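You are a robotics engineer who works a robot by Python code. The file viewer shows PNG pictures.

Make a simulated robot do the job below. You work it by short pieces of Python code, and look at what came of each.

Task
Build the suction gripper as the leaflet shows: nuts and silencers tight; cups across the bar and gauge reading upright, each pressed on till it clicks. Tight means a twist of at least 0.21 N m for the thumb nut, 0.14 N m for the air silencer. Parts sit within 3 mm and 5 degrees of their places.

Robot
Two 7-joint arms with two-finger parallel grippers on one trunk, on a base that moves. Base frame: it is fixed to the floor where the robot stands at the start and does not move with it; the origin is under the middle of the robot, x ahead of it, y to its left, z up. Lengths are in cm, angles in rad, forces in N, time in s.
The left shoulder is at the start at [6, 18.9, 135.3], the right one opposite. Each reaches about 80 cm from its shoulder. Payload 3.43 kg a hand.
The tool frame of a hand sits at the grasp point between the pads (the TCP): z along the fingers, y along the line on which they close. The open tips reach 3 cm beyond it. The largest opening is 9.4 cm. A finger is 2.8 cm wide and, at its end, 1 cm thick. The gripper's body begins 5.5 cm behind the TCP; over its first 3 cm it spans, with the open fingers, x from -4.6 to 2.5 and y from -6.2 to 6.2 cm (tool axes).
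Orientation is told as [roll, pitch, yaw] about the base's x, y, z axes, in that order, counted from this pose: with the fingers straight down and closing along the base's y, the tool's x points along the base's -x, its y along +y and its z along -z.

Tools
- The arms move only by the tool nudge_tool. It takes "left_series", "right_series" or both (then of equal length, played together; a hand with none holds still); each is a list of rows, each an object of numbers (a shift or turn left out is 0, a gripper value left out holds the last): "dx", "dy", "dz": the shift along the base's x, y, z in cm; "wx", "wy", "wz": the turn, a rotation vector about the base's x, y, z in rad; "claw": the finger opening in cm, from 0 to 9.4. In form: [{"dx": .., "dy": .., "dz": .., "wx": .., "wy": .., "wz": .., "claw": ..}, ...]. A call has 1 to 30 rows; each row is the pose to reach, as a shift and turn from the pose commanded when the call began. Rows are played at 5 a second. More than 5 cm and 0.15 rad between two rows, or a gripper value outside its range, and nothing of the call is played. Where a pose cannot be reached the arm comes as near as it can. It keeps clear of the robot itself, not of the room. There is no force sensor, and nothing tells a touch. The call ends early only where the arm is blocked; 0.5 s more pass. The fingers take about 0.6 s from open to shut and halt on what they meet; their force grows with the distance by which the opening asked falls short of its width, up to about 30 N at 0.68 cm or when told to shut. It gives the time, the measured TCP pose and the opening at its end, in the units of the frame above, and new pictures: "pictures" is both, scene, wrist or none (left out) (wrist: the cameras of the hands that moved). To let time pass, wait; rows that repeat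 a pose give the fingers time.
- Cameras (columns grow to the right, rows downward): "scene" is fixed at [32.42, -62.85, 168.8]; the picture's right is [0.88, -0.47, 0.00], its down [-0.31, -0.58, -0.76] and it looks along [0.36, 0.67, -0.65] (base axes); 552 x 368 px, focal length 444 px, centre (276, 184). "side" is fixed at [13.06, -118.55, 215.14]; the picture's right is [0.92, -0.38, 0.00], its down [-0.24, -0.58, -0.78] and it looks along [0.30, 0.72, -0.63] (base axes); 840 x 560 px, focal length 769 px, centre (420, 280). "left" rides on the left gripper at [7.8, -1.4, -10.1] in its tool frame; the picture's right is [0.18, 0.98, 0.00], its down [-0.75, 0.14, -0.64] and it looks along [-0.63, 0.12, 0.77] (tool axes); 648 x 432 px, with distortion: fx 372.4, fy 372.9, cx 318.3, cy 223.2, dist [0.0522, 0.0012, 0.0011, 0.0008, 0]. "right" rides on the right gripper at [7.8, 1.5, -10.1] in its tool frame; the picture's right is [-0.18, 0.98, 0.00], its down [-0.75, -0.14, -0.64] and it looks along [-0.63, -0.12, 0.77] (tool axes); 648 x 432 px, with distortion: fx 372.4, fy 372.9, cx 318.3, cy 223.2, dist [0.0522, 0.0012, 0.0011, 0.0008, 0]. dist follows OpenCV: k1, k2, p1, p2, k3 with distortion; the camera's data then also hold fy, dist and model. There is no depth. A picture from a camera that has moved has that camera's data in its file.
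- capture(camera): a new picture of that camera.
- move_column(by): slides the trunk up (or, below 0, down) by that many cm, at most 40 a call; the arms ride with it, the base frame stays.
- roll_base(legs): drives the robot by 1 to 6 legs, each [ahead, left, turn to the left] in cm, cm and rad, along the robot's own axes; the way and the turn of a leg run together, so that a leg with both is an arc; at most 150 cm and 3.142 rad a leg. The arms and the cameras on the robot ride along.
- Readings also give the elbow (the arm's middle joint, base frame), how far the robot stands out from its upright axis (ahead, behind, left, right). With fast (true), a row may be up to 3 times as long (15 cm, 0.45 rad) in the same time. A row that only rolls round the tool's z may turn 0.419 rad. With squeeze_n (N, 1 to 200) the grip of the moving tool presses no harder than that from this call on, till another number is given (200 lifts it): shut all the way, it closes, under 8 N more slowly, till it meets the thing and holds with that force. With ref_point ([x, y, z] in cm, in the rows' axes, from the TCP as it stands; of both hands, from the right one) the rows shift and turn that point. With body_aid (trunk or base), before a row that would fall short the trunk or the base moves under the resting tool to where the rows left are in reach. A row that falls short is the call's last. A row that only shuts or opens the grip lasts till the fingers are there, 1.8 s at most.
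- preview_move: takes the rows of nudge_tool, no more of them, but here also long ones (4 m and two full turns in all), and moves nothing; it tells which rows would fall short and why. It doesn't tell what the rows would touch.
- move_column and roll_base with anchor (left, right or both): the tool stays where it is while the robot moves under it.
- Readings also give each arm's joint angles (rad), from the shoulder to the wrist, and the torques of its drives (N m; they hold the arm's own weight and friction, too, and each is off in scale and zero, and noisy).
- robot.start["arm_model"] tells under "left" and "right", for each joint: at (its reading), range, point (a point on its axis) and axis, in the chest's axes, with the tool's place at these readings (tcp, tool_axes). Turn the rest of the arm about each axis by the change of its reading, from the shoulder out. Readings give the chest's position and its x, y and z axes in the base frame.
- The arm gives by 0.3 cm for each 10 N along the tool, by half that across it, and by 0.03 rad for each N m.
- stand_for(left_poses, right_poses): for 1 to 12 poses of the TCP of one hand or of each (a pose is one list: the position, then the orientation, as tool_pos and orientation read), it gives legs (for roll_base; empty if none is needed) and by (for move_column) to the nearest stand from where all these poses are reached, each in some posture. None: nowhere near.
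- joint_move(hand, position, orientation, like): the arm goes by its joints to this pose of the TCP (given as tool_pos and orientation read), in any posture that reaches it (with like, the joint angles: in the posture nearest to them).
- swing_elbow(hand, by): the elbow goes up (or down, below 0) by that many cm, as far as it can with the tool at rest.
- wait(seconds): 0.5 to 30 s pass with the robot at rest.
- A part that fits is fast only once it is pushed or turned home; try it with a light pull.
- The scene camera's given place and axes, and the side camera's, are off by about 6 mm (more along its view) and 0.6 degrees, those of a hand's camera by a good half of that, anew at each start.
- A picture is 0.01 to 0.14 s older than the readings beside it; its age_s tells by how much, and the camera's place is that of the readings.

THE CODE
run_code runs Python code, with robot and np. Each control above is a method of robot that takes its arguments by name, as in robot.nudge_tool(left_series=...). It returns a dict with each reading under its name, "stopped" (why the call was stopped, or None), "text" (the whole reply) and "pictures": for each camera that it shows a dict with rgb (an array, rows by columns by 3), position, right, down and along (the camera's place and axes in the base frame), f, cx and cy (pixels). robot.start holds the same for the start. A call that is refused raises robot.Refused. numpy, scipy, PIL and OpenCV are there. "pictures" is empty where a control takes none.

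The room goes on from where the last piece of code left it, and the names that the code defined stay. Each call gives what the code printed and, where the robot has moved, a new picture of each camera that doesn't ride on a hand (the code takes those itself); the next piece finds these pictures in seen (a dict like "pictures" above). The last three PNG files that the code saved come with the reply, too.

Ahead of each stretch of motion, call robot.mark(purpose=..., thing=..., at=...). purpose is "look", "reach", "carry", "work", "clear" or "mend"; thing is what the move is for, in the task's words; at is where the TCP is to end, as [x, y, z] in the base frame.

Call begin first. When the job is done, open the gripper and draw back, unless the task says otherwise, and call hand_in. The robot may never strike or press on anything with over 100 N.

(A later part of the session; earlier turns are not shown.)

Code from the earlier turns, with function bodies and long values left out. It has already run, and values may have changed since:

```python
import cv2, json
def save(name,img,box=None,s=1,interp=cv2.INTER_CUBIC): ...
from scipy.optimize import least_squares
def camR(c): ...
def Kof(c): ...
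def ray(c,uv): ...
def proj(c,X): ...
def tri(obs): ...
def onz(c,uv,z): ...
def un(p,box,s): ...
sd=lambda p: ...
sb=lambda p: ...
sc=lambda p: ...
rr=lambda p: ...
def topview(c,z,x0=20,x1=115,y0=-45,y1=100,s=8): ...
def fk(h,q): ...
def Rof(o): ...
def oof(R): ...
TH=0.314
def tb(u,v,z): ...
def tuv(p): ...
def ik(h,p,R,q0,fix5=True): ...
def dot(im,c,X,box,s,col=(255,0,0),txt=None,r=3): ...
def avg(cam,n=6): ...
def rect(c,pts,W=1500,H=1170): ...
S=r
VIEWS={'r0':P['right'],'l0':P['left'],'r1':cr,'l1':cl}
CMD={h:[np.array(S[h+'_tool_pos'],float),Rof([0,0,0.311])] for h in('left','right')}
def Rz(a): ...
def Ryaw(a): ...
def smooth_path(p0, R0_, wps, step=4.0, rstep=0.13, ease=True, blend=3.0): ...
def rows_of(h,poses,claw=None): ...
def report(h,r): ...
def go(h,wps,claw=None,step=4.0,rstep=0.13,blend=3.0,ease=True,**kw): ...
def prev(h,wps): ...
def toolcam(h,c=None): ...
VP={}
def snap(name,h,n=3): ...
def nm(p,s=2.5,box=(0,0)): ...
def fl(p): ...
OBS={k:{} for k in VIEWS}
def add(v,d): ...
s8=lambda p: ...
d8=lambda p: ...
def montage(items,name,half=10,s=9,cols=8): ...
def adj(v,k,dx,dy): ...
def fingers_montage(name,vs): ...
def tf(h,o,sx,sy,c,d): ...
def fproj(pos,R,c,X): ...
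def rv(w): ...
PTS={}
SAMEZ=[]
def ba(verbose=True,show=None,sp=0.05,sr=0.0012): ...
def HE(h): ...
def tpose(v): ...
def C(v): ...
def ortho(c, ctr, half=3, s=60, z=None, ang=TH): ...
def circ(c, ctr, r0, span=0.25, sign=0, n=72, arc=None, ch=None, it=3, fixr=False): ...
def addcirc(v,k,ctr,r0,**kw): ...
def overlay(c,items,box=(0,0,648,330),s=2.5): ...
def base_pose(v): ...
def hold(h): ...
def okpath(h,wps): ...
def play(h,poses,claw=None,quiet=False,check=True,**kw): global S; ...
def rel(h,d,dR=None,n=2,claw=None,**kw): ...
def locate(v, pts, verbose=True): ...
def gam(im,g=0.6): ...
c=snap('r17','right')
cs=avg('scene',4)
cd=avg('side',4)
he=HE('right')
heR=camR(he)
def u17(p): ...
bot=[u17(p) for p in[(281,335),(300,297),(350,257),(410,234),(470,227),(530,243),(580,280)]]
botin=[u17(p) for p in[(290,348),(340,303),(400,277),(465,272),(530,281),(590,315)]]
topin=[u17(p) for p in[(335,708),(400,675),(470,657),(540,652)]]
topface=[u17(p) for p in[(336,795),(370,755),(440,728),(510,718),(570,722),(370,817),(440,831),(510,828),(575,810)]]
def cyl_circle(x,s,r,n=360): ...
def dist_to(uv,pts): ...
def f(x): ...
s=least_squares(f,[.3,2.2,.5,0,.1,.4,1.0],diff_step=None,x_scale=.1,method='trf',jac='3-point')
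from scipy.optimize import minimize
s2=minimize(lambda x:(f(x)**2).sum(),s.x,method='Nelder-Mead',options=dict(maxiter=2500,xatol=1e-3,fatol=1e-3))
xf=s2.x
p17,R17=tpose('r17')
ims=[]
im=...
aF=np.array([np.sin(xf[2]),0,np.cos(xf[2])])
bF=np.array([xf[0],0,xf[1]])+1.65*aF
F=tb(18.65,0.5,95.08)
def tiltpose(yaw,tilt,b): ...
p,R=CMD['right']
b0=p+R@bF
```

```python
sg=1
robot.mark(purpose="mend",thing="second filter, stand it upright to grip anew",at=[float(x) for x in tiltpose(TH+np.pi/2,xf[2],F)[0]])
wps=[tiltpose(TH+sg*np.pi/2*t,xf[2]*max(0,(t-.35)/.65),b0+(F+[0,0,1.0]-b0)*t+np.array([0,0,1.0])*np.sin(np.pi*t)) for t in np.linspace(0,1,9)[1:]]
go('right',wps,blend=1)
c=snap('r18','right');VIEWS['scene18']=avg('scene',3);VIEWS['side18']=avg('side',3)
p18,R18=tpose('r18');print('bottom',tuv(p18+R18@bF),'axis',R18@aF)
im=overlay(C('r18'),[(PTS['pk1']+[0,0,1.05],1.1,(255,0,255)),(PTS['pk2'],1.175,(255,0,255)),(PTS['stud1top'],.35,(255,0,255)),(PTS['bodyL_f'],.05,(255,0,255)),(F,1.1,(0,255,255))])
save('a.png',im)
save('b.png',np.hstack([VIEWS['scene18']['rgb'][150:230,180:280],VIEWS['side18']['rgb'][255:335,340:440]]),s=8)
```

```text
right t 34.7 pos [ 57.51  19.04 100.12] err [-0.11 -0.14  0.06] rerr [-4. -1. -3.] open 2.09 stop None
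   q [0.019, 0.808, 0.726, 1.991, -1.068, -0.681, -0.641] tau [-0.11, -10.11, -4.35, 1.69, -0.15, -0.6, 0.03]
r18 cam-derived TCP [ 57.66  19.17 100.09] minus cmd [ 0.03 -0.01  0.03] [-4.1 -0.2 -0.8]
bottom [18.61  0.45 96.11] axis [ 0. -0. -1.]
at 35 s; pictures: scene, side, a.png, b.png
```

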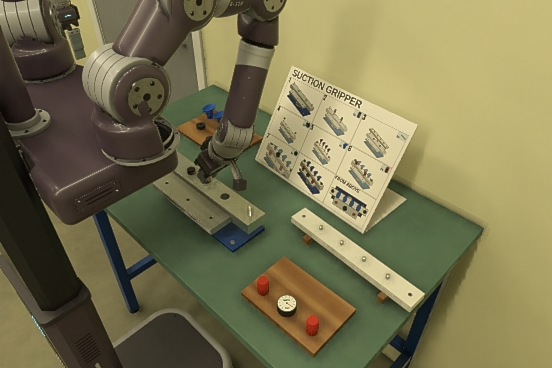

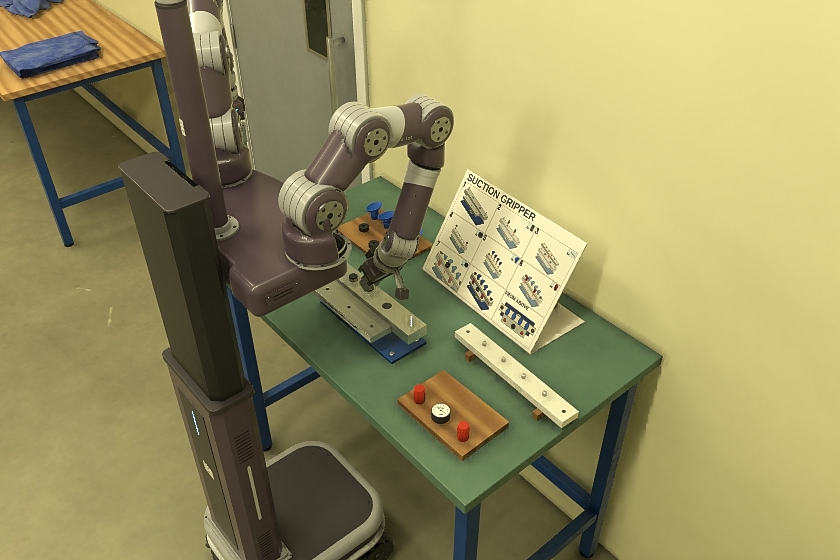

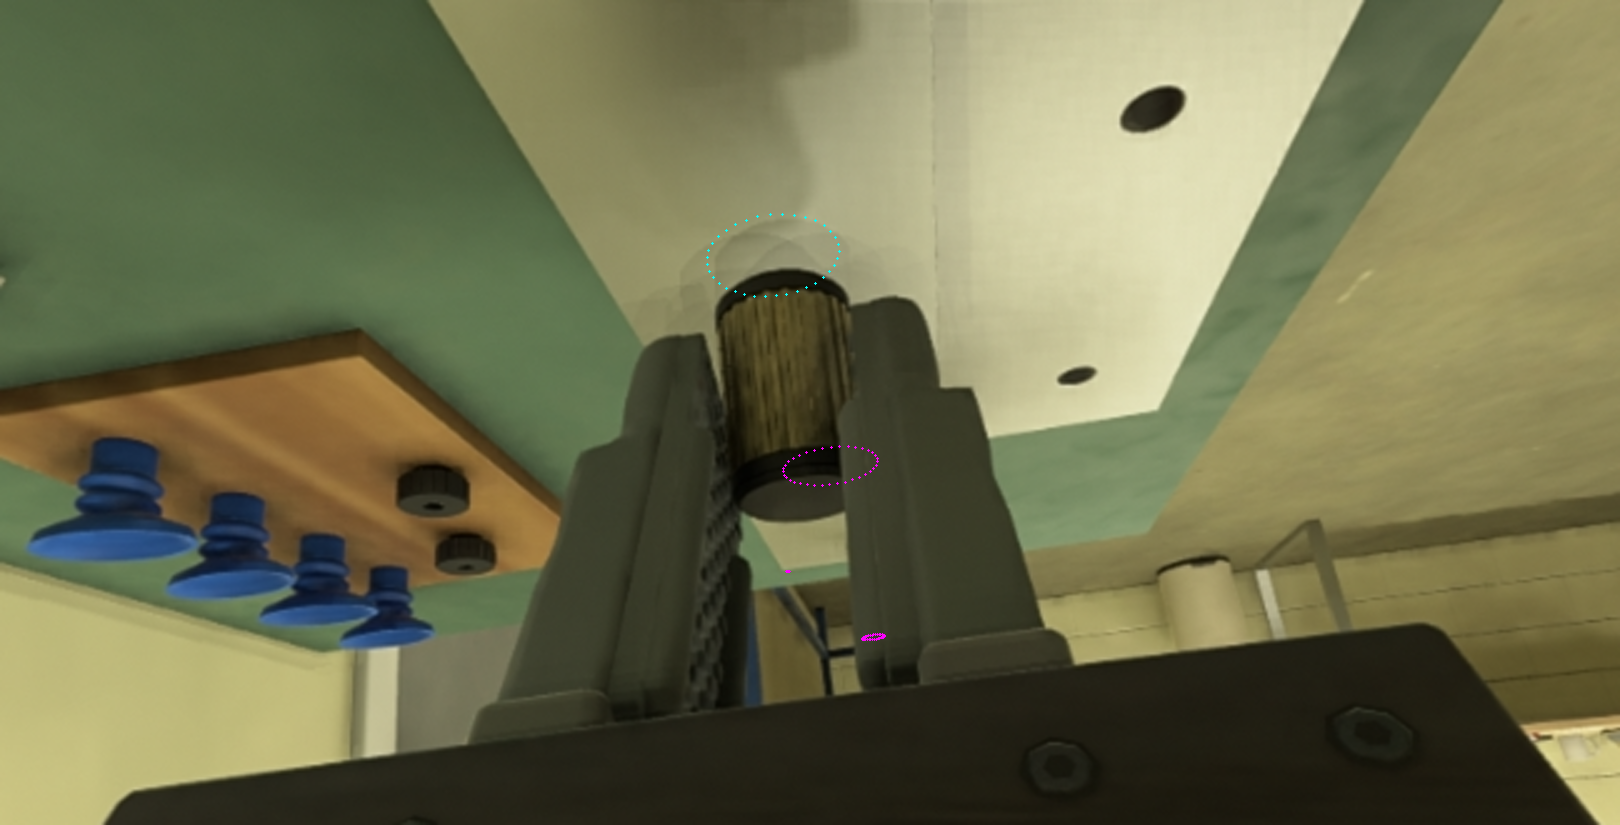

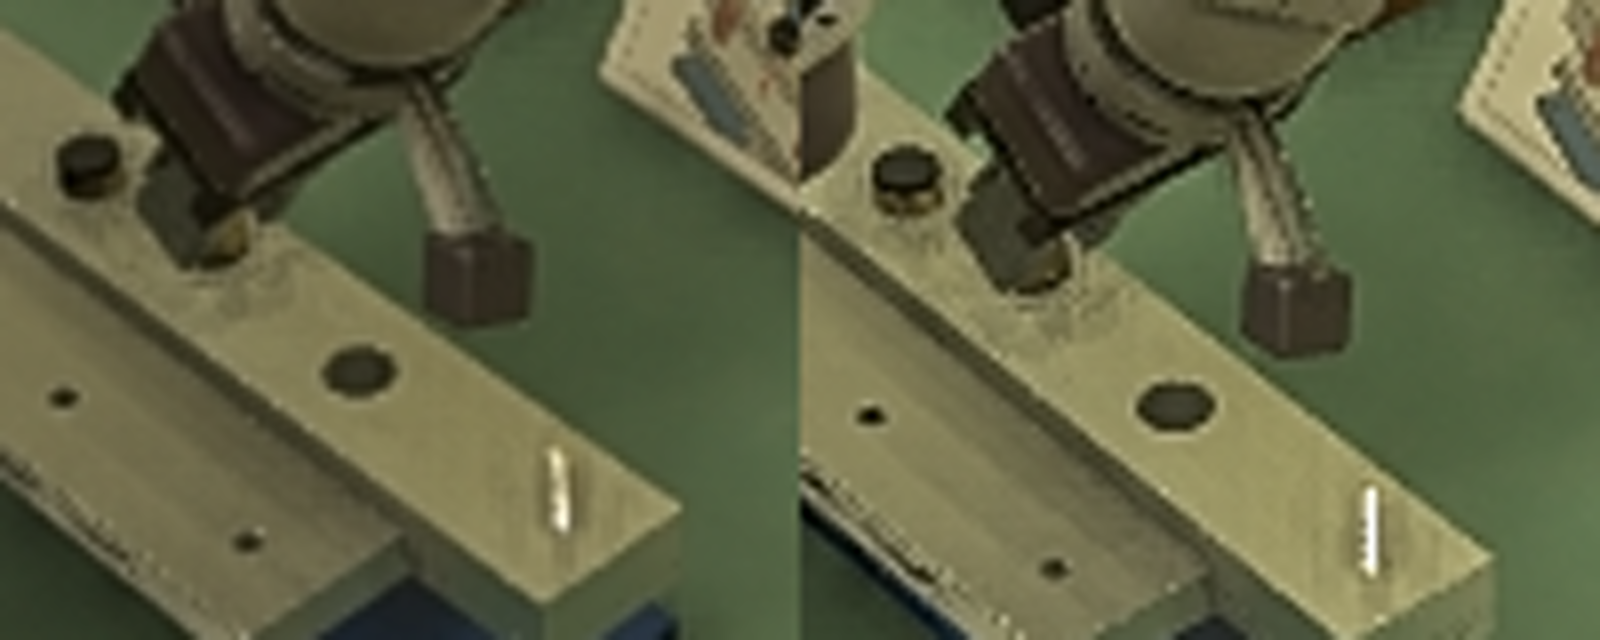

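```python
addcirc('r18','pg',onz(C('r18'),nm((1152,108)),93.87),.5,sign=1)
addcirc('r18','ps1',onz(C('r18'),nm((1076,376)),93.87),.45,sign=1)
add('r18',{'bodyL_f':nm((785,571)),'nut2':nm((432,506)),'nut1':nm((465,567)),'trL_nr':nm((361,355)),'cup4':nm((111,545)),'cup1':nm((386,639)),'shL_n':nm((1159,410))})
add('r7',{'nut1':nm((1606,649))})
add('scene0',{'nut1':sb((304,207)),'cup1':sb((354,104)),'cup4':sb((570,231))});add('side',{'nut1':sd((215,183)),'cup1':sd((257,106)),'cup4':sd((414,214))})
SAMEZ+=[['nut1','nut2'],['cup1','cup4']]
ba(show=['pk1','pk2','stud2top','stud1top','shR_f','pg','ps1','ps2','nut1','nut2','cup1','cup4','trL_nr'],sp=0.07,sr=0.002)
save('a.png',gam(VIEWS['r18']['rgb'][120:280,0:230][::-1,::-1],.8),s=7)
p18,R18=tpose('r18');gap=(p18+R18@bF)[2]-PTS['pk2'][2];print(gap)
p,R=CMD['right']
play('right',[(p+[0,0,-gap*t],R) for t in(.5,.85,1)])
```

```text
r18 pg [51.24 18.47 93.87] 0.477 0.006
r18 ps1 [48.5  27.   93.87] 0.461 0.017
side [-0.09  0.62 -0.34] [ 4.18 -1.67 -0.24] sd [0.36 0.24 0.38]
scene [ 0.32 -0.12  0.07] [-3.3  -1.54  6.87] sd [0.24 0.15 0.22]
right [-0.43  0.02 -0.04] [-2.36  7.22  4.81] sd [0.04 0.02 0.07]
left [-0.34 -0.14  0.26] [-1.45 -2.84 -1.11] sd [0.04 0.03 0.07]
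geo [ 1.38  3.    0.11  2.42 -6.47  2.18  3.98]
stud2top [62.13  5.33 98.2 ] uv [ 18.66 -15.49] sd [0.04 0.03 0.07]
pk1 [55.17 26.89 95.02] uv [18.7   7.17] sd [0.05 0.04 0.07]
pk2 [59.28 14.17 95.02] uv [18.68 -6.21] sd [0.04 0.03 0.07]
ps1 [48.38 27.18 93.77] uv [12.33  9.54] sd [0.06 0.09 0.08]
pg [51.13 18.61 93.77] uv [12.3   0.54] sd [0.05 0.07 0.08]
ps2 [53.87 10.07 93.77] uv [12.27 -8.43] sd [0.07 0.09 0.08]
nut2 [68.23 48.91 87.79] uv [37.92 24.07] sd [0.09 0.14 0.12]
trL_nr [68.64 38.78 86.06] uv [35.18 14.31] sd [0.08 0.1  0.11]
nut1 [68.43 57.93 87.8 ] uv [40.9  32.59] sd [0.1  0.18 0.12]
cup1 [73.49 62.81 90.25] uv [47.21 35.67] sd [0.12 0.28 0.15]
cup4 [78.99 45.58 90.25] uv [47.13 17.59] sd [0.14 0.23 0.15]
shR_f [58.19  8.27 93.77] uv [ 15.82 -11.47] sd [0.04 0.03 0.08]
stud1top [52.33 35.76 98.2 ] uv [18.74 16.48] sd [0.06 0.07 0.08]
1.0873957620513295
right t 35.5 pos [57.5  19.01 99.03] err [-0.12 -0.17  0.06] rerr [-2. -1. -3.] open 2.09 stop None
   q [0.023, 0.843, 0.738, 1.957, -1.058, -0.688, -0.654] tau [-0.2, -8.96, -3.7, 1.41, -0.09, 0.04, 0.08]
at 36 s; pictures: scene, side, a.png
```

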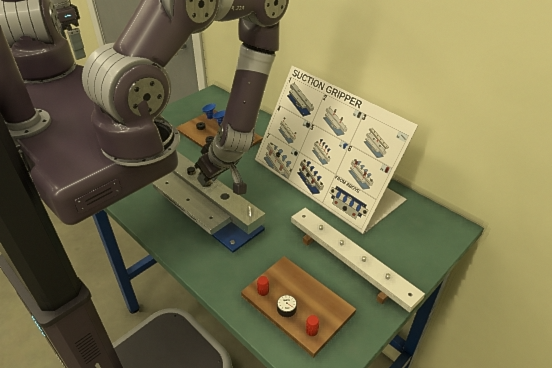

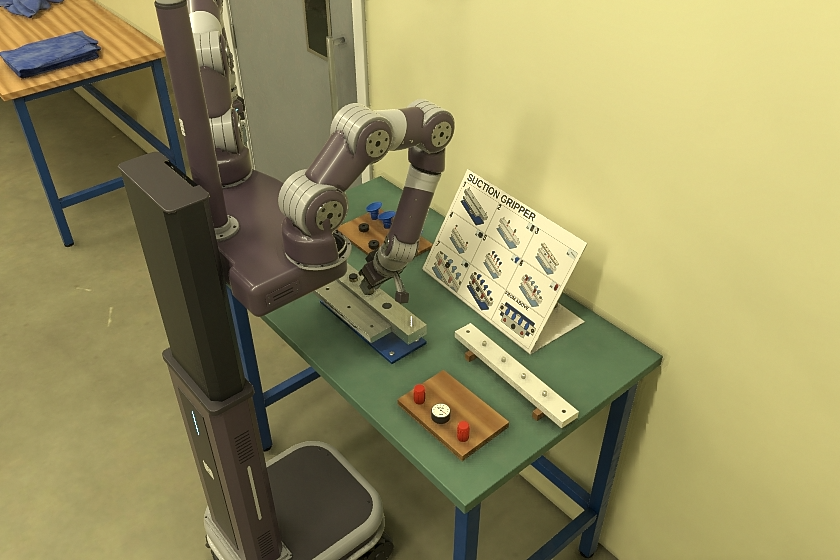

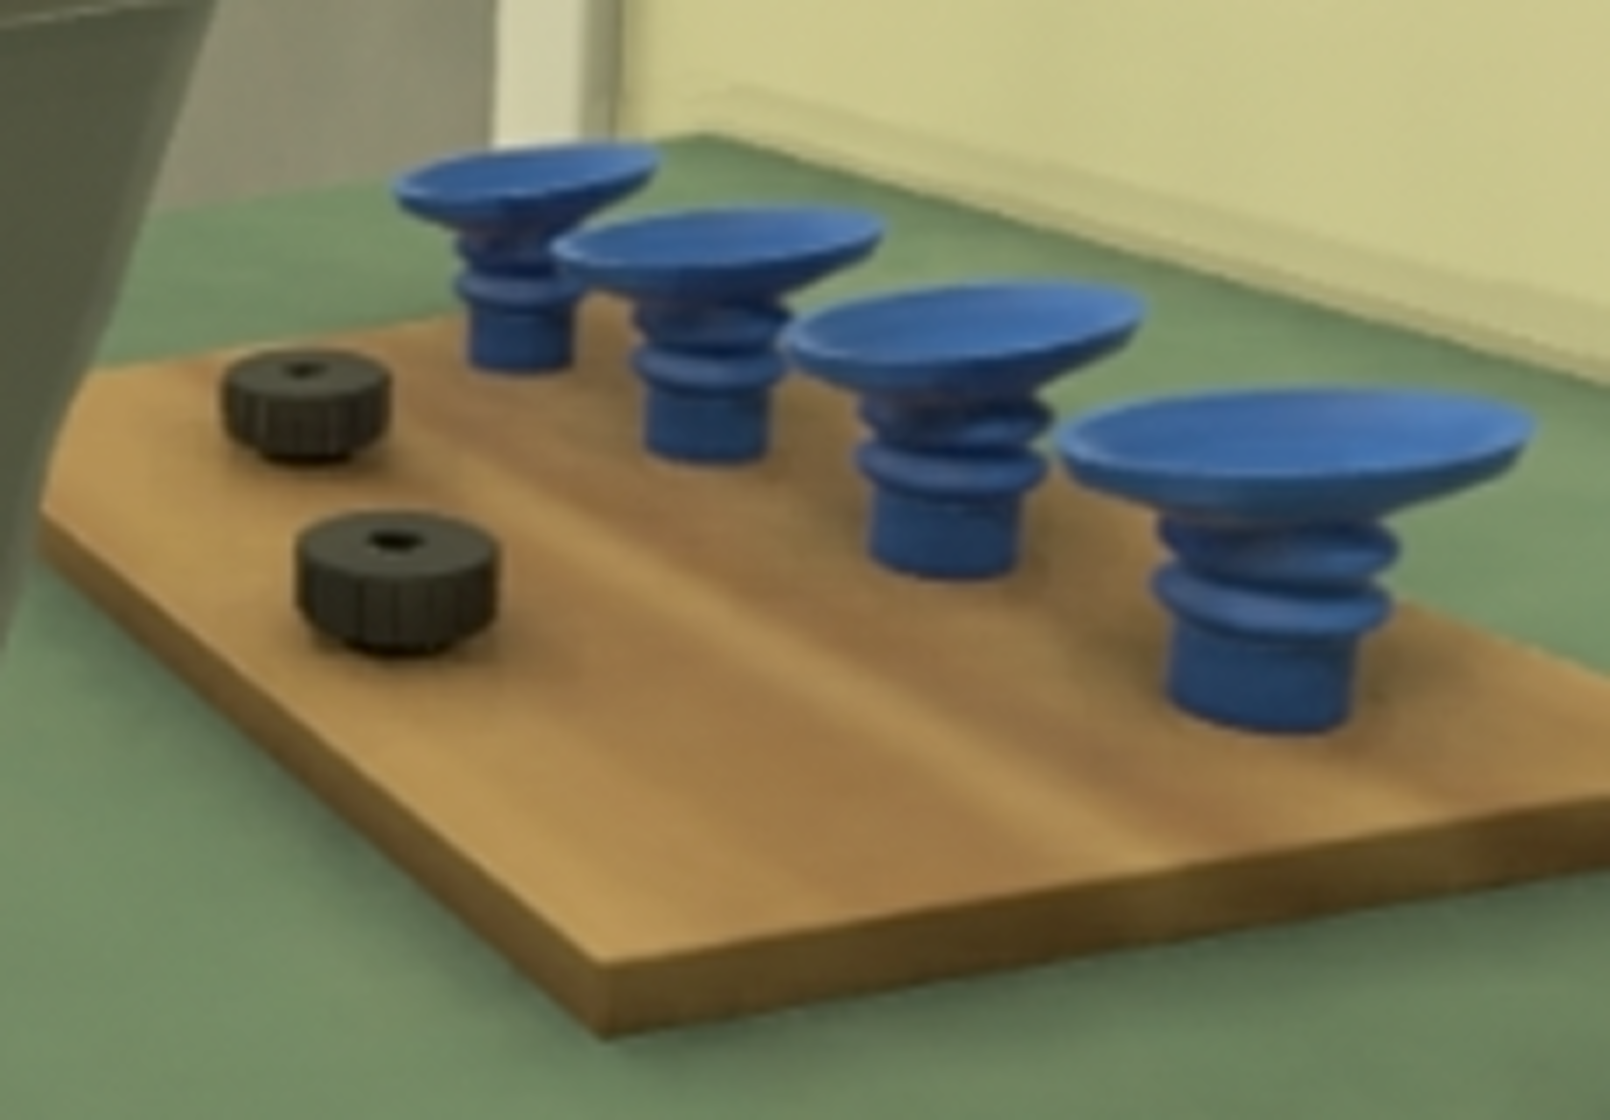

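```python
play('right',[hold('right')],claw=4.2)
c=snap('r19','right');im1=c['rgb'][70:230,240:400]
X,r_,e=circ(C('r19'),F*[1,1,0]+[0,0,95.08],1.1,sign=1,arc=(TH-np.pi/2-1.3,TH-np.pi/2+1.3),fixr=True);print(tuv(X),e)
assert e<.03 and np.linalg.norm((X-F)[:2])<.5
p,R=CMD['right'];RY=Ryaw(TH+np.pi/2)
go('right',[([F[0],F[1],100.1],RY)],rstep=.14)
c=snap('r20','right')
save('a.png',np.hstack([im1,c['rgb'][70:230,240:400]]),s=5)
save('b.png',c['rgb'],(0,0,648,330),2.5)
```

```text
right t 36.3 pos [57.51 18.95 98.97] err [-0.11 -0.23 -0.  ] rerr [-1.  1. -3.] open 4.18 stop None
   q [0.024, 0.845, 0.74, 1.955, -1.058, -0.688, -0.658] tau [-0.99, -10.5, -4.49, 1.47, -0.16, -0.47, 0.1]
r19 cam-derived TCP [57.51 19.14 98.96] minus cmd [-0.12 -0.04 -0.01] [-1.3  0.  -5. ]
[18.58  0.51 95.08] 0.012206734278603082
right t 37.8 pos [ 57.06  20.45 100.1 ] err [-0.12 -0.09  0.  ] rerr [ 2.  5. -4.] open 4.18 stop None
   q [-0.534, 0.592, 0.808, 1.916, -0.033, -0.175, -1.002] tau [-0.57, -10.07, -5.48, 0.54, 0.04, 0.1, 0.09]
r20 cam-derived TCP [ 57.11  20.41 100.14] minus cmd [-0.08 -0.12  0.04] [ 3.1  2.8 -4.6]
at 38 s; pictures: scene, side, a.png, b.png
```

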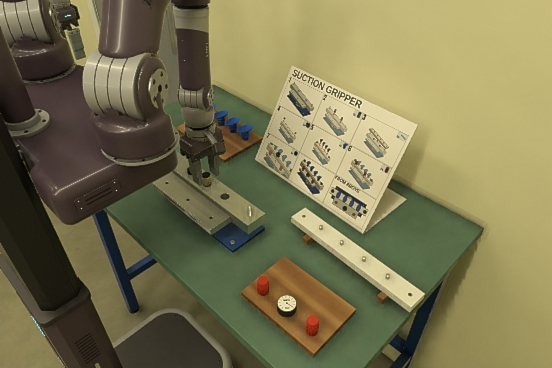

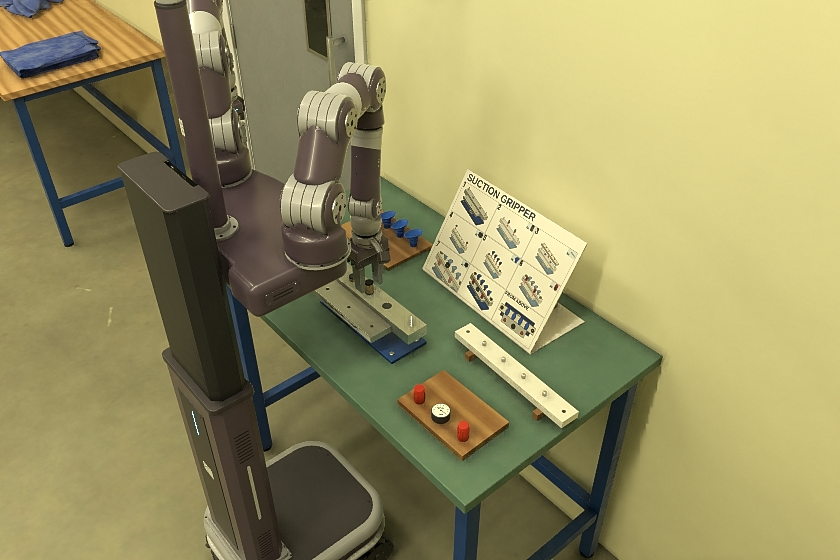

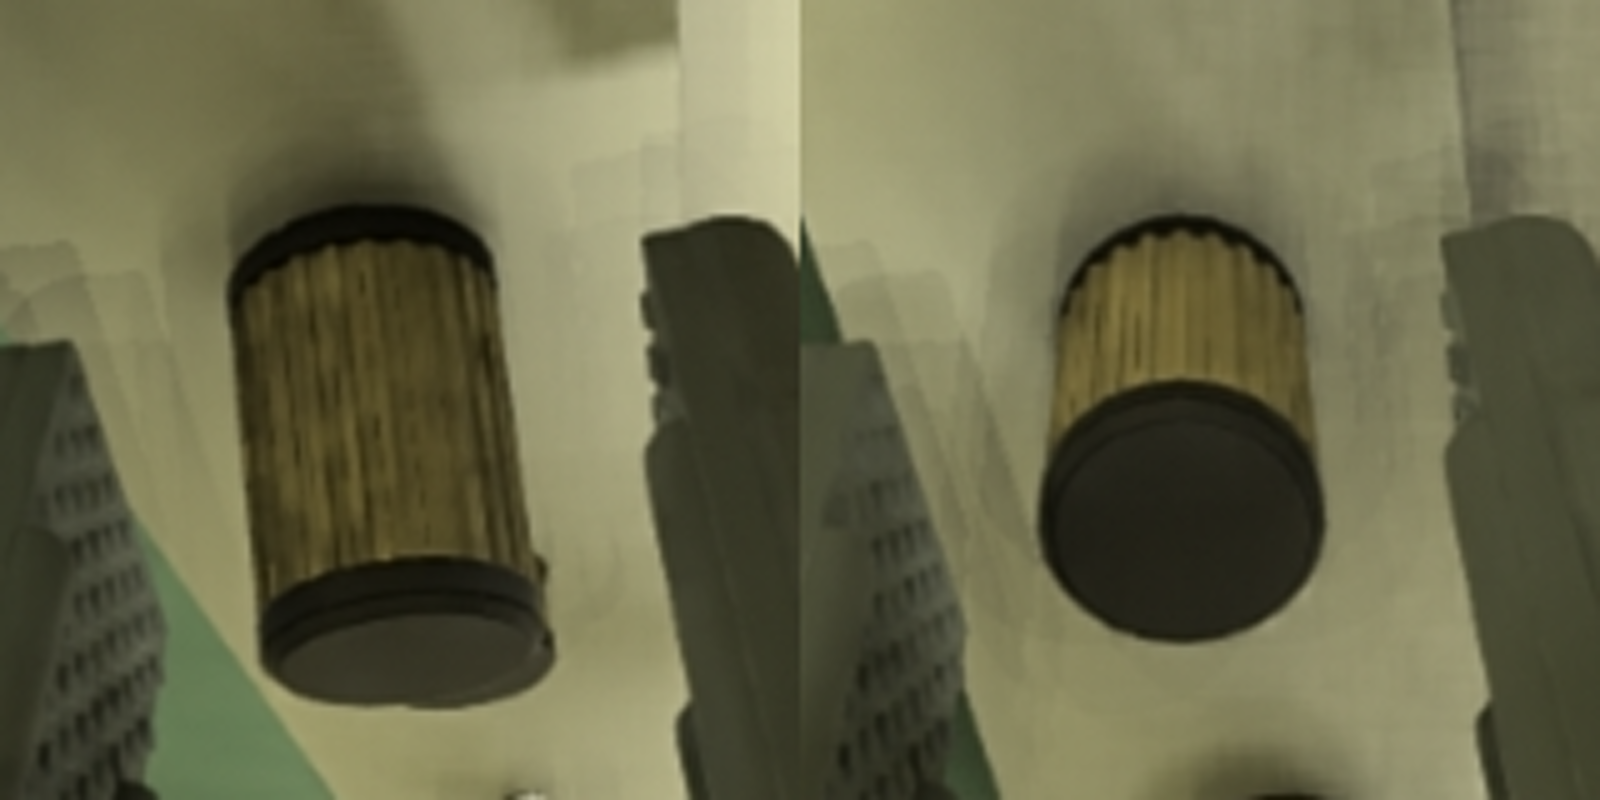

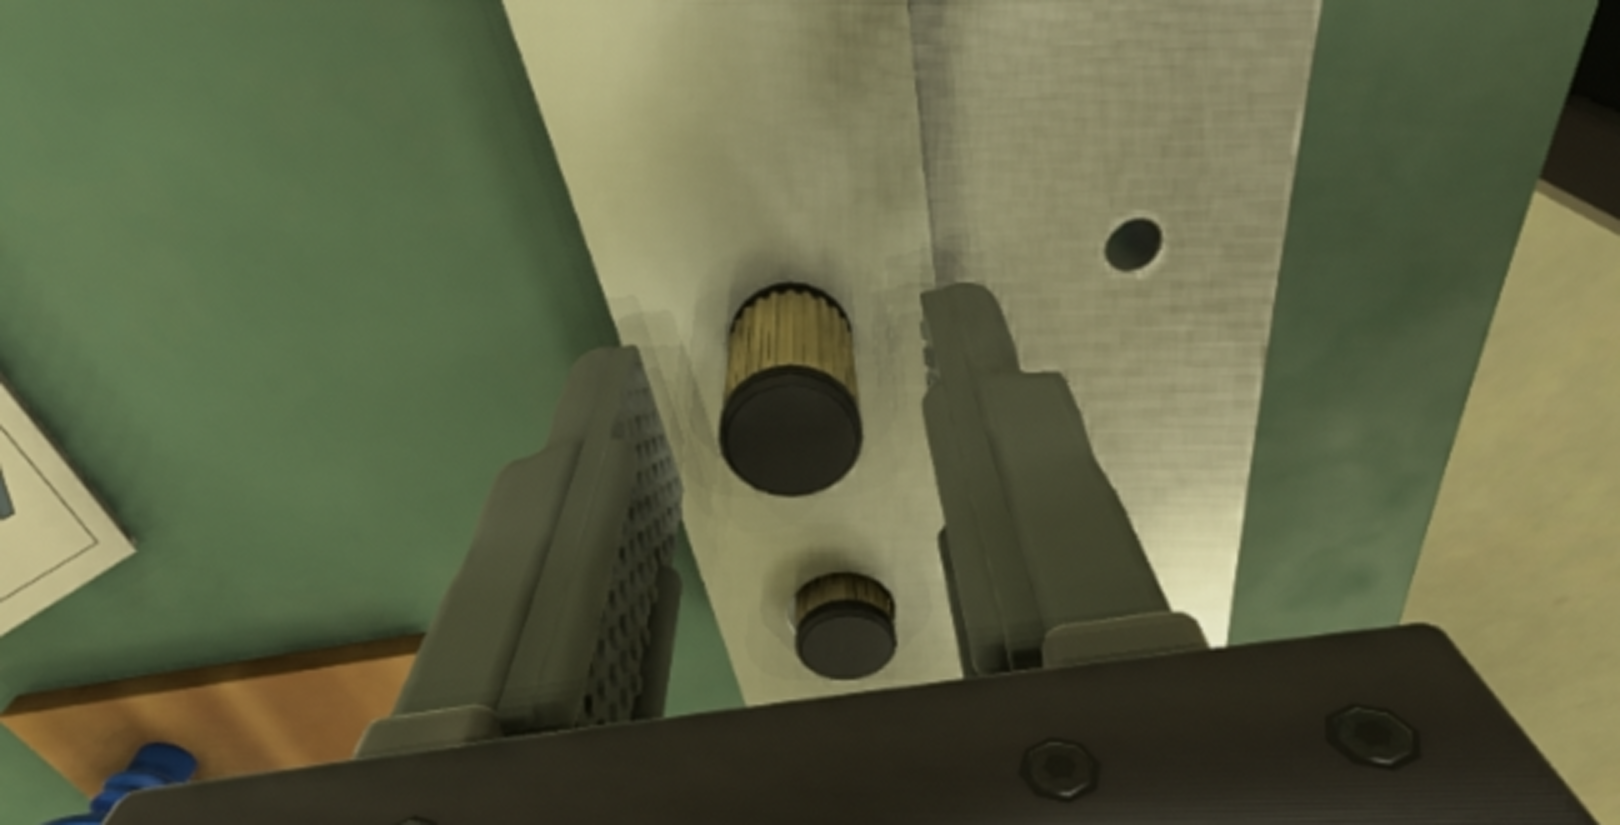

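```python
addcirc('r20','pg',PTS['pg'],.47,sign=1)
add('r20',{'trL_nr':nm((3,716)),'leafBL':nm((136,551))});add('r6',{'leafBL':nm((1526,613))})
play('right',[hold('right')],claw=0,squeeze_n=20)
assert 1.9<S['right_opening']<2.3
c=snap('r21','right');addcirc('r21','pg',PTS['pg'],.47,sign=1)
ba(show=['pk1','pk2','pg','ps2'],sp=0.07,sr=0.002)
p21,R21=tpose('r21');zb=PTS['pk2'][2]
ARC=(TH-np.pi/2-1.3,TH-np.pi/2+1.3)
X,r_,e=circ(C('r21'),[F[0],F[1],zb+.06],1.1,sign=1,arc=ARC,fixr=True);fb=R21.T@(X-[0,0,.06]-p21);print('bottom in tool',fb,e,p21)
p,R=CMD['right'];d=PTS['pk2']-(p21+R21@fb);print(d)
robot.mark(purpose="carry",thing="second filter into the right pocket",at=[float(PTS['pk2'][0]),float(PTS['pk2'][1]),98.2])
go('right',[(p+[0,0,1.0],R),(p+d+[0,0,1.0],R),(p+d+[0,0,.4],R)],step=2.5,blend=.8)
c=snap('r22','right')
addcirc('r22','pg',PTS['pg'],.47,sign=1);addcirc('r22','ps2',PTS['ps2'],.47,sign=1)
addcirc('r22','pk2',PTS['pk2'],1.175,sign=1,span=.15,arc=(ARC[0]+.2,ARC[1]-.2),fixr=True)
locate('r22',['pg','pk2'])
p22,R22=tpose('r22');e=PTS['pk2']-(p22+R22@fb);print('err',e)
c=dict(C('r22'));c['rgb']=gam(c['rgb'])
save('a.png',overlay(c,[(PTS['pk2'],1.175,(255,0,255)),(p22+R22@fb,1.1,(0,255,255))],(260,70,370,210),8))
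save('b.png',c['rgb'],(0,0,648,330),2.5)
```

```text
r20 pg [51.23 18.61 93.77] 0.477 0.006
right t 39.2 pos [ 57.15  20.33 100.18] err [-0.03 -0.21  0.08] rerr [-5.  6. -5.] open 2.1 stop None
   q [-0.534, 0.595, 0.805, 1.913, -0.017, -0.166, -1.018] tau [-0.43, -8.95, -5.56, 0.12, -0.03, -0.04, 0.06]
r21 cam-derived TCP [ 57.17  20.43 100.05] minus cmd [-0.01 -0.1  -0.05] [-4.8  5.5 -5.7]
r21 pg [51.2  18.58 93.77] 0.475 0.005
r6 rms 0.41 {'leafBL': [0.1, -1.4]}
r18 rms 0.33 {'trL_nr': [-1.1, 0.0]}
r20 rms 67.02 {'trL_nr': [162.5, -22.9]}
side [-0.15  0.54 -0.6 ] [ 5.51 -2.35 -0.43] sd [0.36 0.24 0.38]
scene [ 0.29 -0.19 -0.09] [-1.94 -2.21  6.75] sd [0.24 0.15 0.22]
right [-0.46  0.01 -0.05] [-3.11  8.46  4.52] sd [0.04 0.02 0.07]
left [-0.37 -0.13  0.25] [-1.15 -1.57 -0.86] sd [0.04 0.03 0.07]
geo [ 1.37  2.99  0.1   2.42 -6.49  2.17  3.96]
pk1 [55.19 26.91 95.02] uv [18.72  7.18] sd [0.04 0.04 0.07]
pk2 [59.3  14.18 95.02] uv [18.7 -6.2] sd [0.04 0.03 0.07]
pg [51.17 18.57 93.79] uv [12.32  0.49] sd [0.04 0.05 0.08]
ps2 [53.89 10.05 93.79] uv [12.28 -8.45] sd [0.06 0.09 0.08]
bottom in tool [-0.05 -0.01  5.1 ] 0.006442616918014066 [ 57.14  20.42 100.12]
[ 2.19 -6.28  0.  ]
right t 40.5 pos [ 59.35  14.07 100.65] err [-0.02 -0.19  0.15] rerr [-4.  4. -4.] open 2.1 stop None
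   q [-0.267, 0.55, 0.855, 1.977, 0.0, -0.237, -1.304] tau [-0.23, -9.67, -5.07, 1.11, 0.01, -0.08, 0.07]
r22 cam-derived TCP [ 59.43  14.22 100.56] minus cmd [ 0.05 -0.04  0.06] [-4.3  2.6 -4.3]
r22 pg [51.26 18.59 93.79] 0.471 0.008
r22 ps2 [54.   10.04 93.79] 0.482 0.005
r22 pk2 [59.39 14.16 95.02] 1.175 0.005
r22 pose [ 59.3   14.19 100.56] d [-0.09  0.01 -0.01] [-0.2 -0.1  0.5] res [ 0.1 -0.2  0.   0.2]
err [ 0.02 -0.05 -0.45]
at 41 s; pictures: scene, side, a.png, b.png
```

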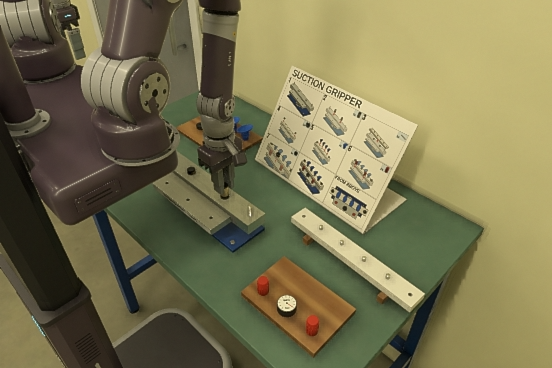

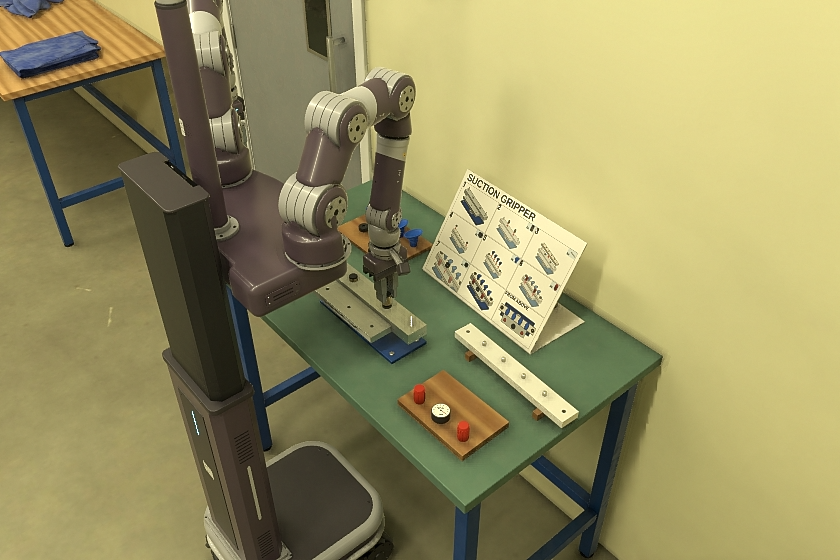

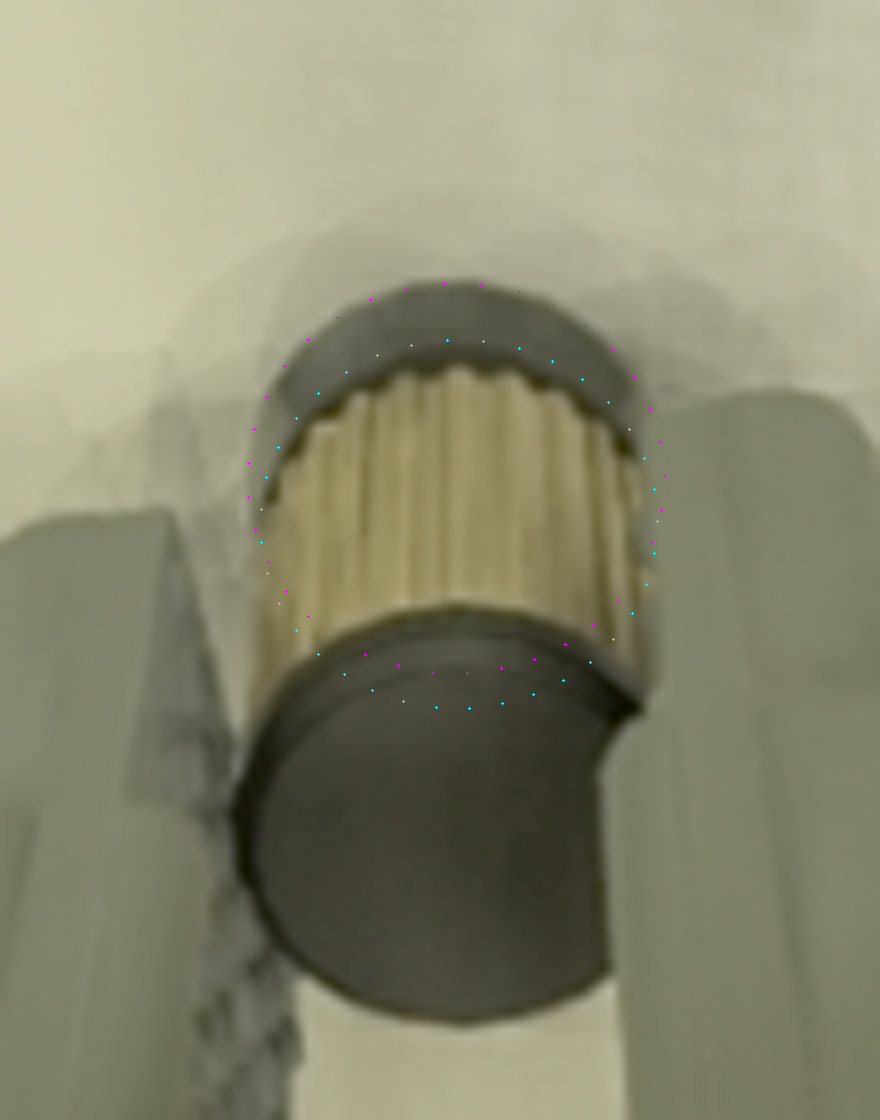

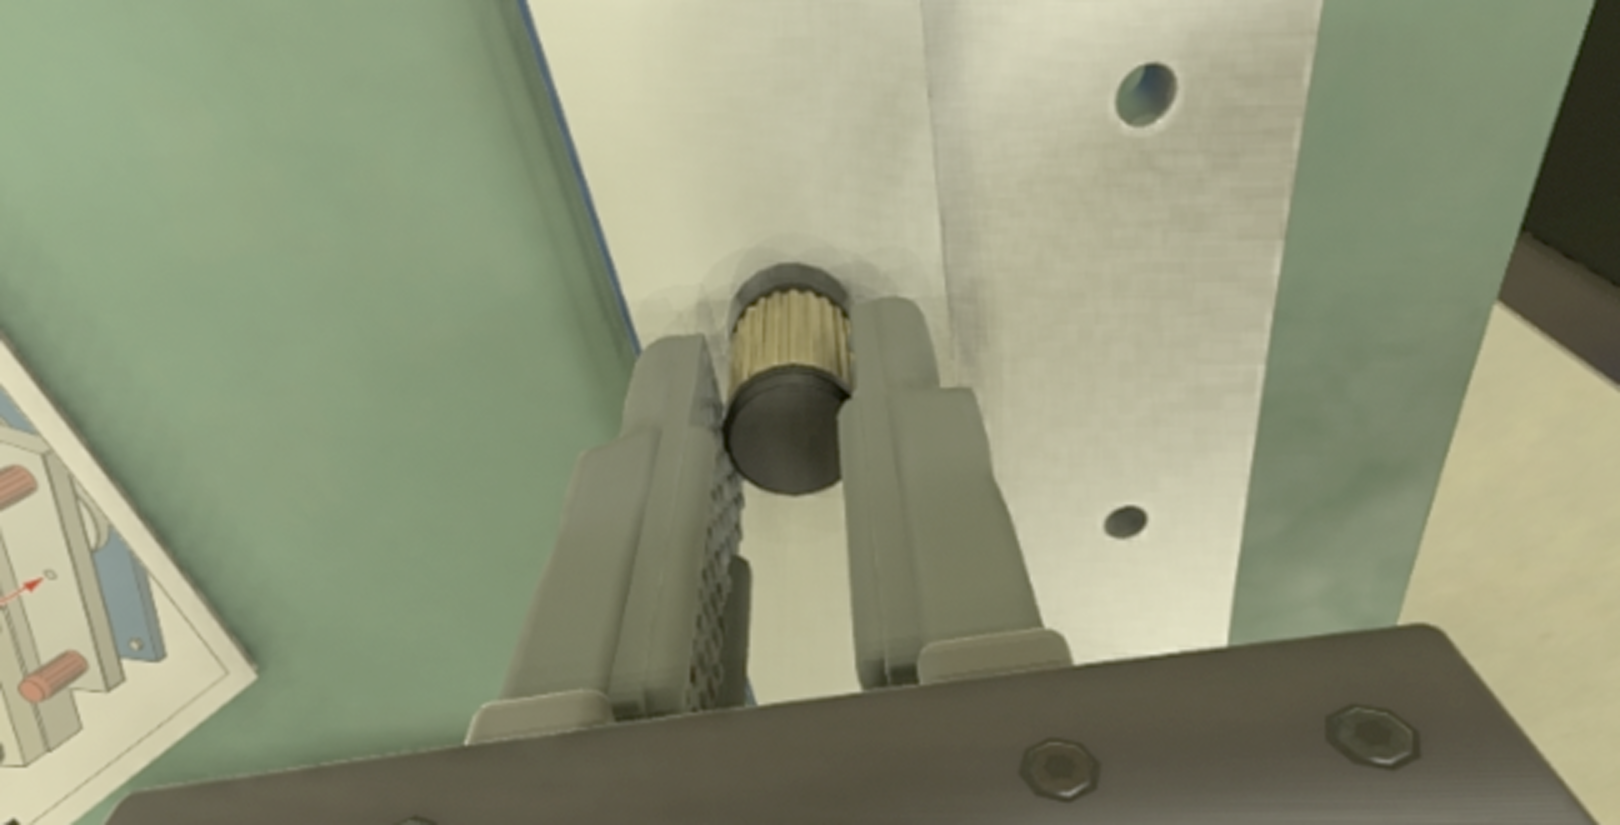

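```python
del OBS['r20']['trL_nr'];del OBS['r6']['leafBL'];del OBS['r20']['leafBL']
ba(show=['pk1','pk2','pg','ps2'],sp=0.07,sr=0.002)
p21,R21=tpose('r21');zb=PTS['pk2'][2]
X,r_,e=circ(C('r21'),[F[0],F[1],zb+.06],1.1,sign=1,arc=ARC,fixr=True);fb=R21.T@(X-[0,0,.06]-p21)
p22,R22=tpose('r22');e=PTS['pk2']-(p22+R22@fb);print('err',e,fb)
p,R=CMD['right'];d=e*[.8,.8,0]
play('right',[(p+d+[0,0,-z],R) for z in(.25,.55,.85)])
c=snap('r23','right');addcirc('r23','pg',PTS['pg'],.47,sign=1);addcirc('r23','ps2',PTS['ps2'],.47,sign=1);locate('r23',['pg','ps2'])
p23,R23=tpose('r23');print('err',PTS['pk2']-(p23+R23@fb))
c=dict(C('r23'));c['rgb']=gam(c['rgb'])
save('a.png',overlay(c,[(PTS['pk2'],1.175,(255,0,255)),(p23+R23@fb,1.1,(0,255,255))],(260,70,370,210),8))
```

```text
side [-0.06  0.61 -0.42] [ 4.46 -1.73 -0.27] sd [0.35 0.24 0.37]
scene [ 0.35 -0.13  0.01] [-3.03 -1.59  6.83] sd [0.23 0.15 0.21]
right [-0.45  0.02 -0.01] [-2.42  7.04  4.9 ] sd [0.04 0.02 0.06]
left [-0.36 -0.13  0.29] [-1.53 -2.87 -1.2 ] sd [0.04 0.03 0.06]
geo [ 1.37  2.99  0.1   2.42 -6.46  2.18  3.97]
pk1 [55.2  26.9  94.99] uv [18.73  7.17] sd [0.04 0.04 0.07]
pk2 [59.32 14.17 94.99] uv [18.71 -6.21] sd [0.03 0.03 0.06]
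pg [51.17 18.63 93.74] uv [12.34  0.54] sd [0.04 0.05 0.07]
ps2 [53.92 10.06 93.74] uv [12.31 -8.46] sd [0.04 0.04 0.07]
err [ 0.02 -0.06 -0.45] [-0.07 -0.01  5.13]
right t 41.4 pos [59.32 14.08 99.72] err [-0.07 -0.13  0.07] rerr [ 0.  0. -5.] open 2.1 stop None
   q [-0.267, 0.585, 0.866, 1.948, 0.003, -0.253, -1.306] tau [-0.4, -9.79, -4.87, 1.17, 0.07, -0.06, 0.02]
r23 cam-derived TCP [59.3  14.19 99.58] minus cmd [-0.09 -0.02 -0.07] [-3.5  0.5 -5.4]
r23 pg [51.16 18.66 93.74] 0.477 0.006
r23 ps2 [53.93 10.06 93.74] 0.484 0.006
r23 pose [59.32 14.16 99.61] d [-0.02  0.   -0.04] [-0.2 -0.1 -0.2] res [-0.1 -0.1  0.1  0.1]
err [ 0.01 -0.05  0.51]
at 41 s; pictures: scene, side, a.png
```

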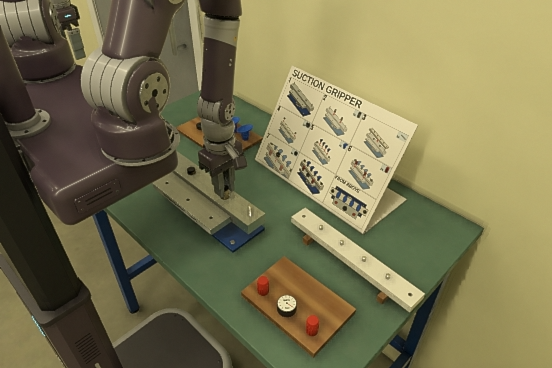

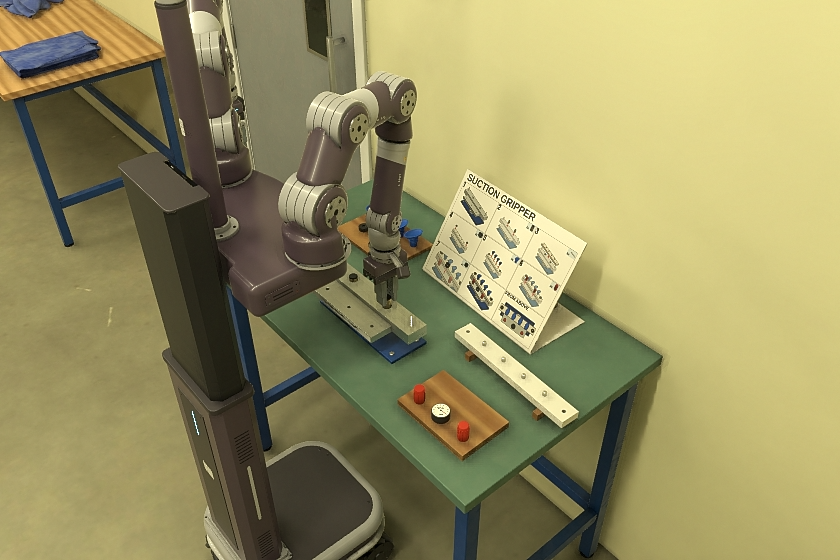

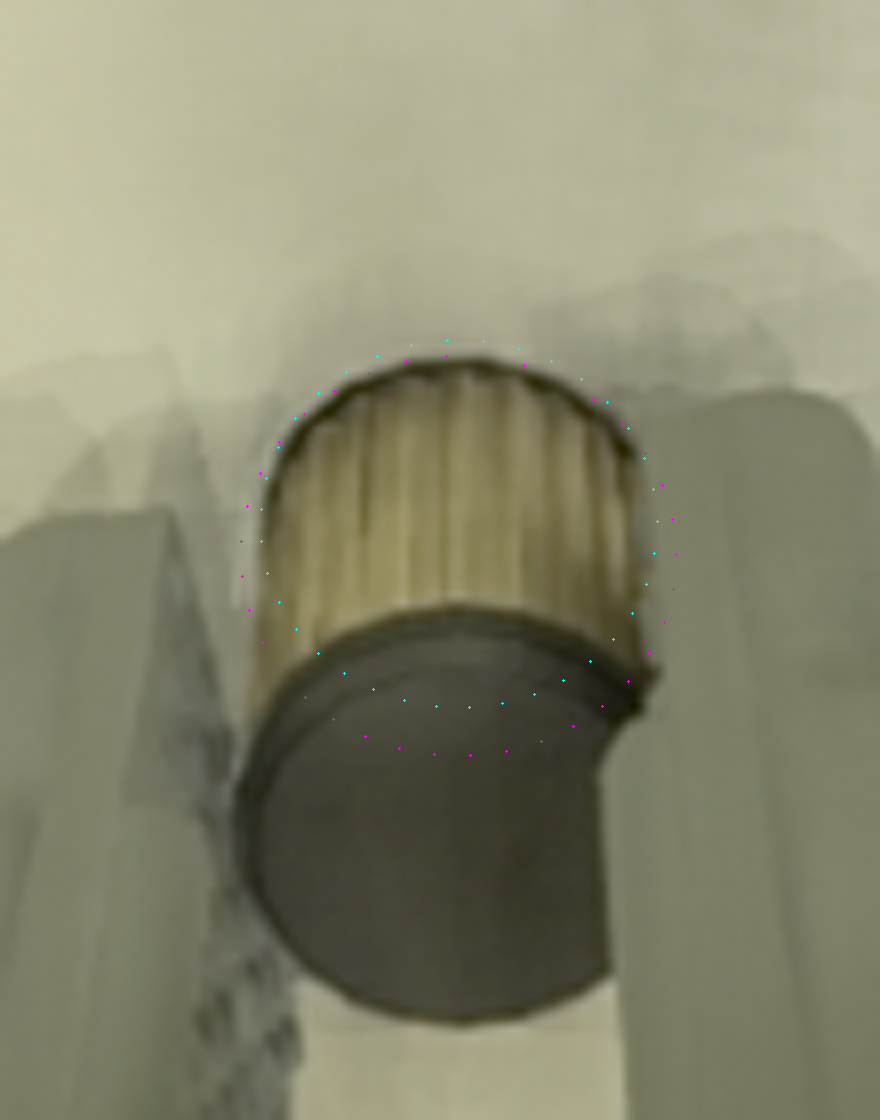

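```python
rel('right',[0.01,-0.02,-1.4],n=3)
bc=(PTS['barh1']+PTS['barh2'])/2;dv=PTS['barh1']-PTS['barh2'];ybar=np.arctan2(-dv[0],dv[1]);print(bc,ybar,np.linalg.norm(dv))
robot.mark(purpose="clear",thing="second filter",at=[float(x) for x in CMD['right'][0]+[0,0,4.5]])
play('right',[hold('right')],claw=4.2)
c=snap('r24','right');addcirc('r24','pg',PTS['pg'],.47,sign=1);addcirc('r24','ps2',PTS['ps2'],.47,sign=1);locate('r24',['pg','ps2'])
for z in(95.9,96.0,96.1,96.2): print(circ(C('r24'),[*PTS['pk2'][:2],z],1.1,sign=1,arc=(TH+np.pi/2-1.5,TH+np.pi/2+1.5)))
save('a.png',c['rgb'],(0,0,648,330),2.5)
```

```text
right t 42.4 pos [59.29 14.   98.3 ] err [-0.11 -0.19  0.05] rerr [-2.  2. -5.] open 2.1 stop None
   q [-0.265, 0.634, 0.88, 1.904, 0.003, -0.274, -1.307] tau [-0.5, -9.21, -4.67, 0.76, 0.14, -0.09, 0.01]
[ 80.44 -11.09  88.88] 0.25658120105222576 32.021781028262566
right t 43.1 pos [59.26 14.01 98.3 ] err [-0.14 -0.18  0.05] rerr [-2.  2. -5.] open 4.17 stop None
   q [-0.267, 0.635, 0.88, 1.904, 0.007, -0.272, -1.309] tau [-0.23, -9.5, -4.7, 1.48, 0.02, -0.08, 0.07]
r24 cam-derived TCP [59.25 14.13 98.29] minus cmd [-0.15 -0.06  0.04] [-4.8  3.9 -3.8]
r24 pg [51.22 18.76 93.74] 0.561 0.021
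r24 ps2 [53.94 10.08 93.74] 0.486 0.005
r24 pose [59.22 14.12 98.16] d [-0.09  0.01 -0.12] [-0.  -0.2  1.8] res [ 0.6 -0.4 -0.3  0.2]
(array([59.24, 14.25, 95.9 ]), np.float64(1.095486189990292), 0.005748389753245542)
(array([59.24, 14.19, 96.  ]), np.float64(1.0865094532466295), 0.005781869969207376)
(array([59.25, 14.13, 96.1 ]), np.float64(1.0775066049825806), 0.005472947962910868)
(array([59.26, 14.07, 96.2 ]), np.float64(1.0684906975431114), 0.005617630230960291)
at 43 s; pictures: scene, side, a.png
```

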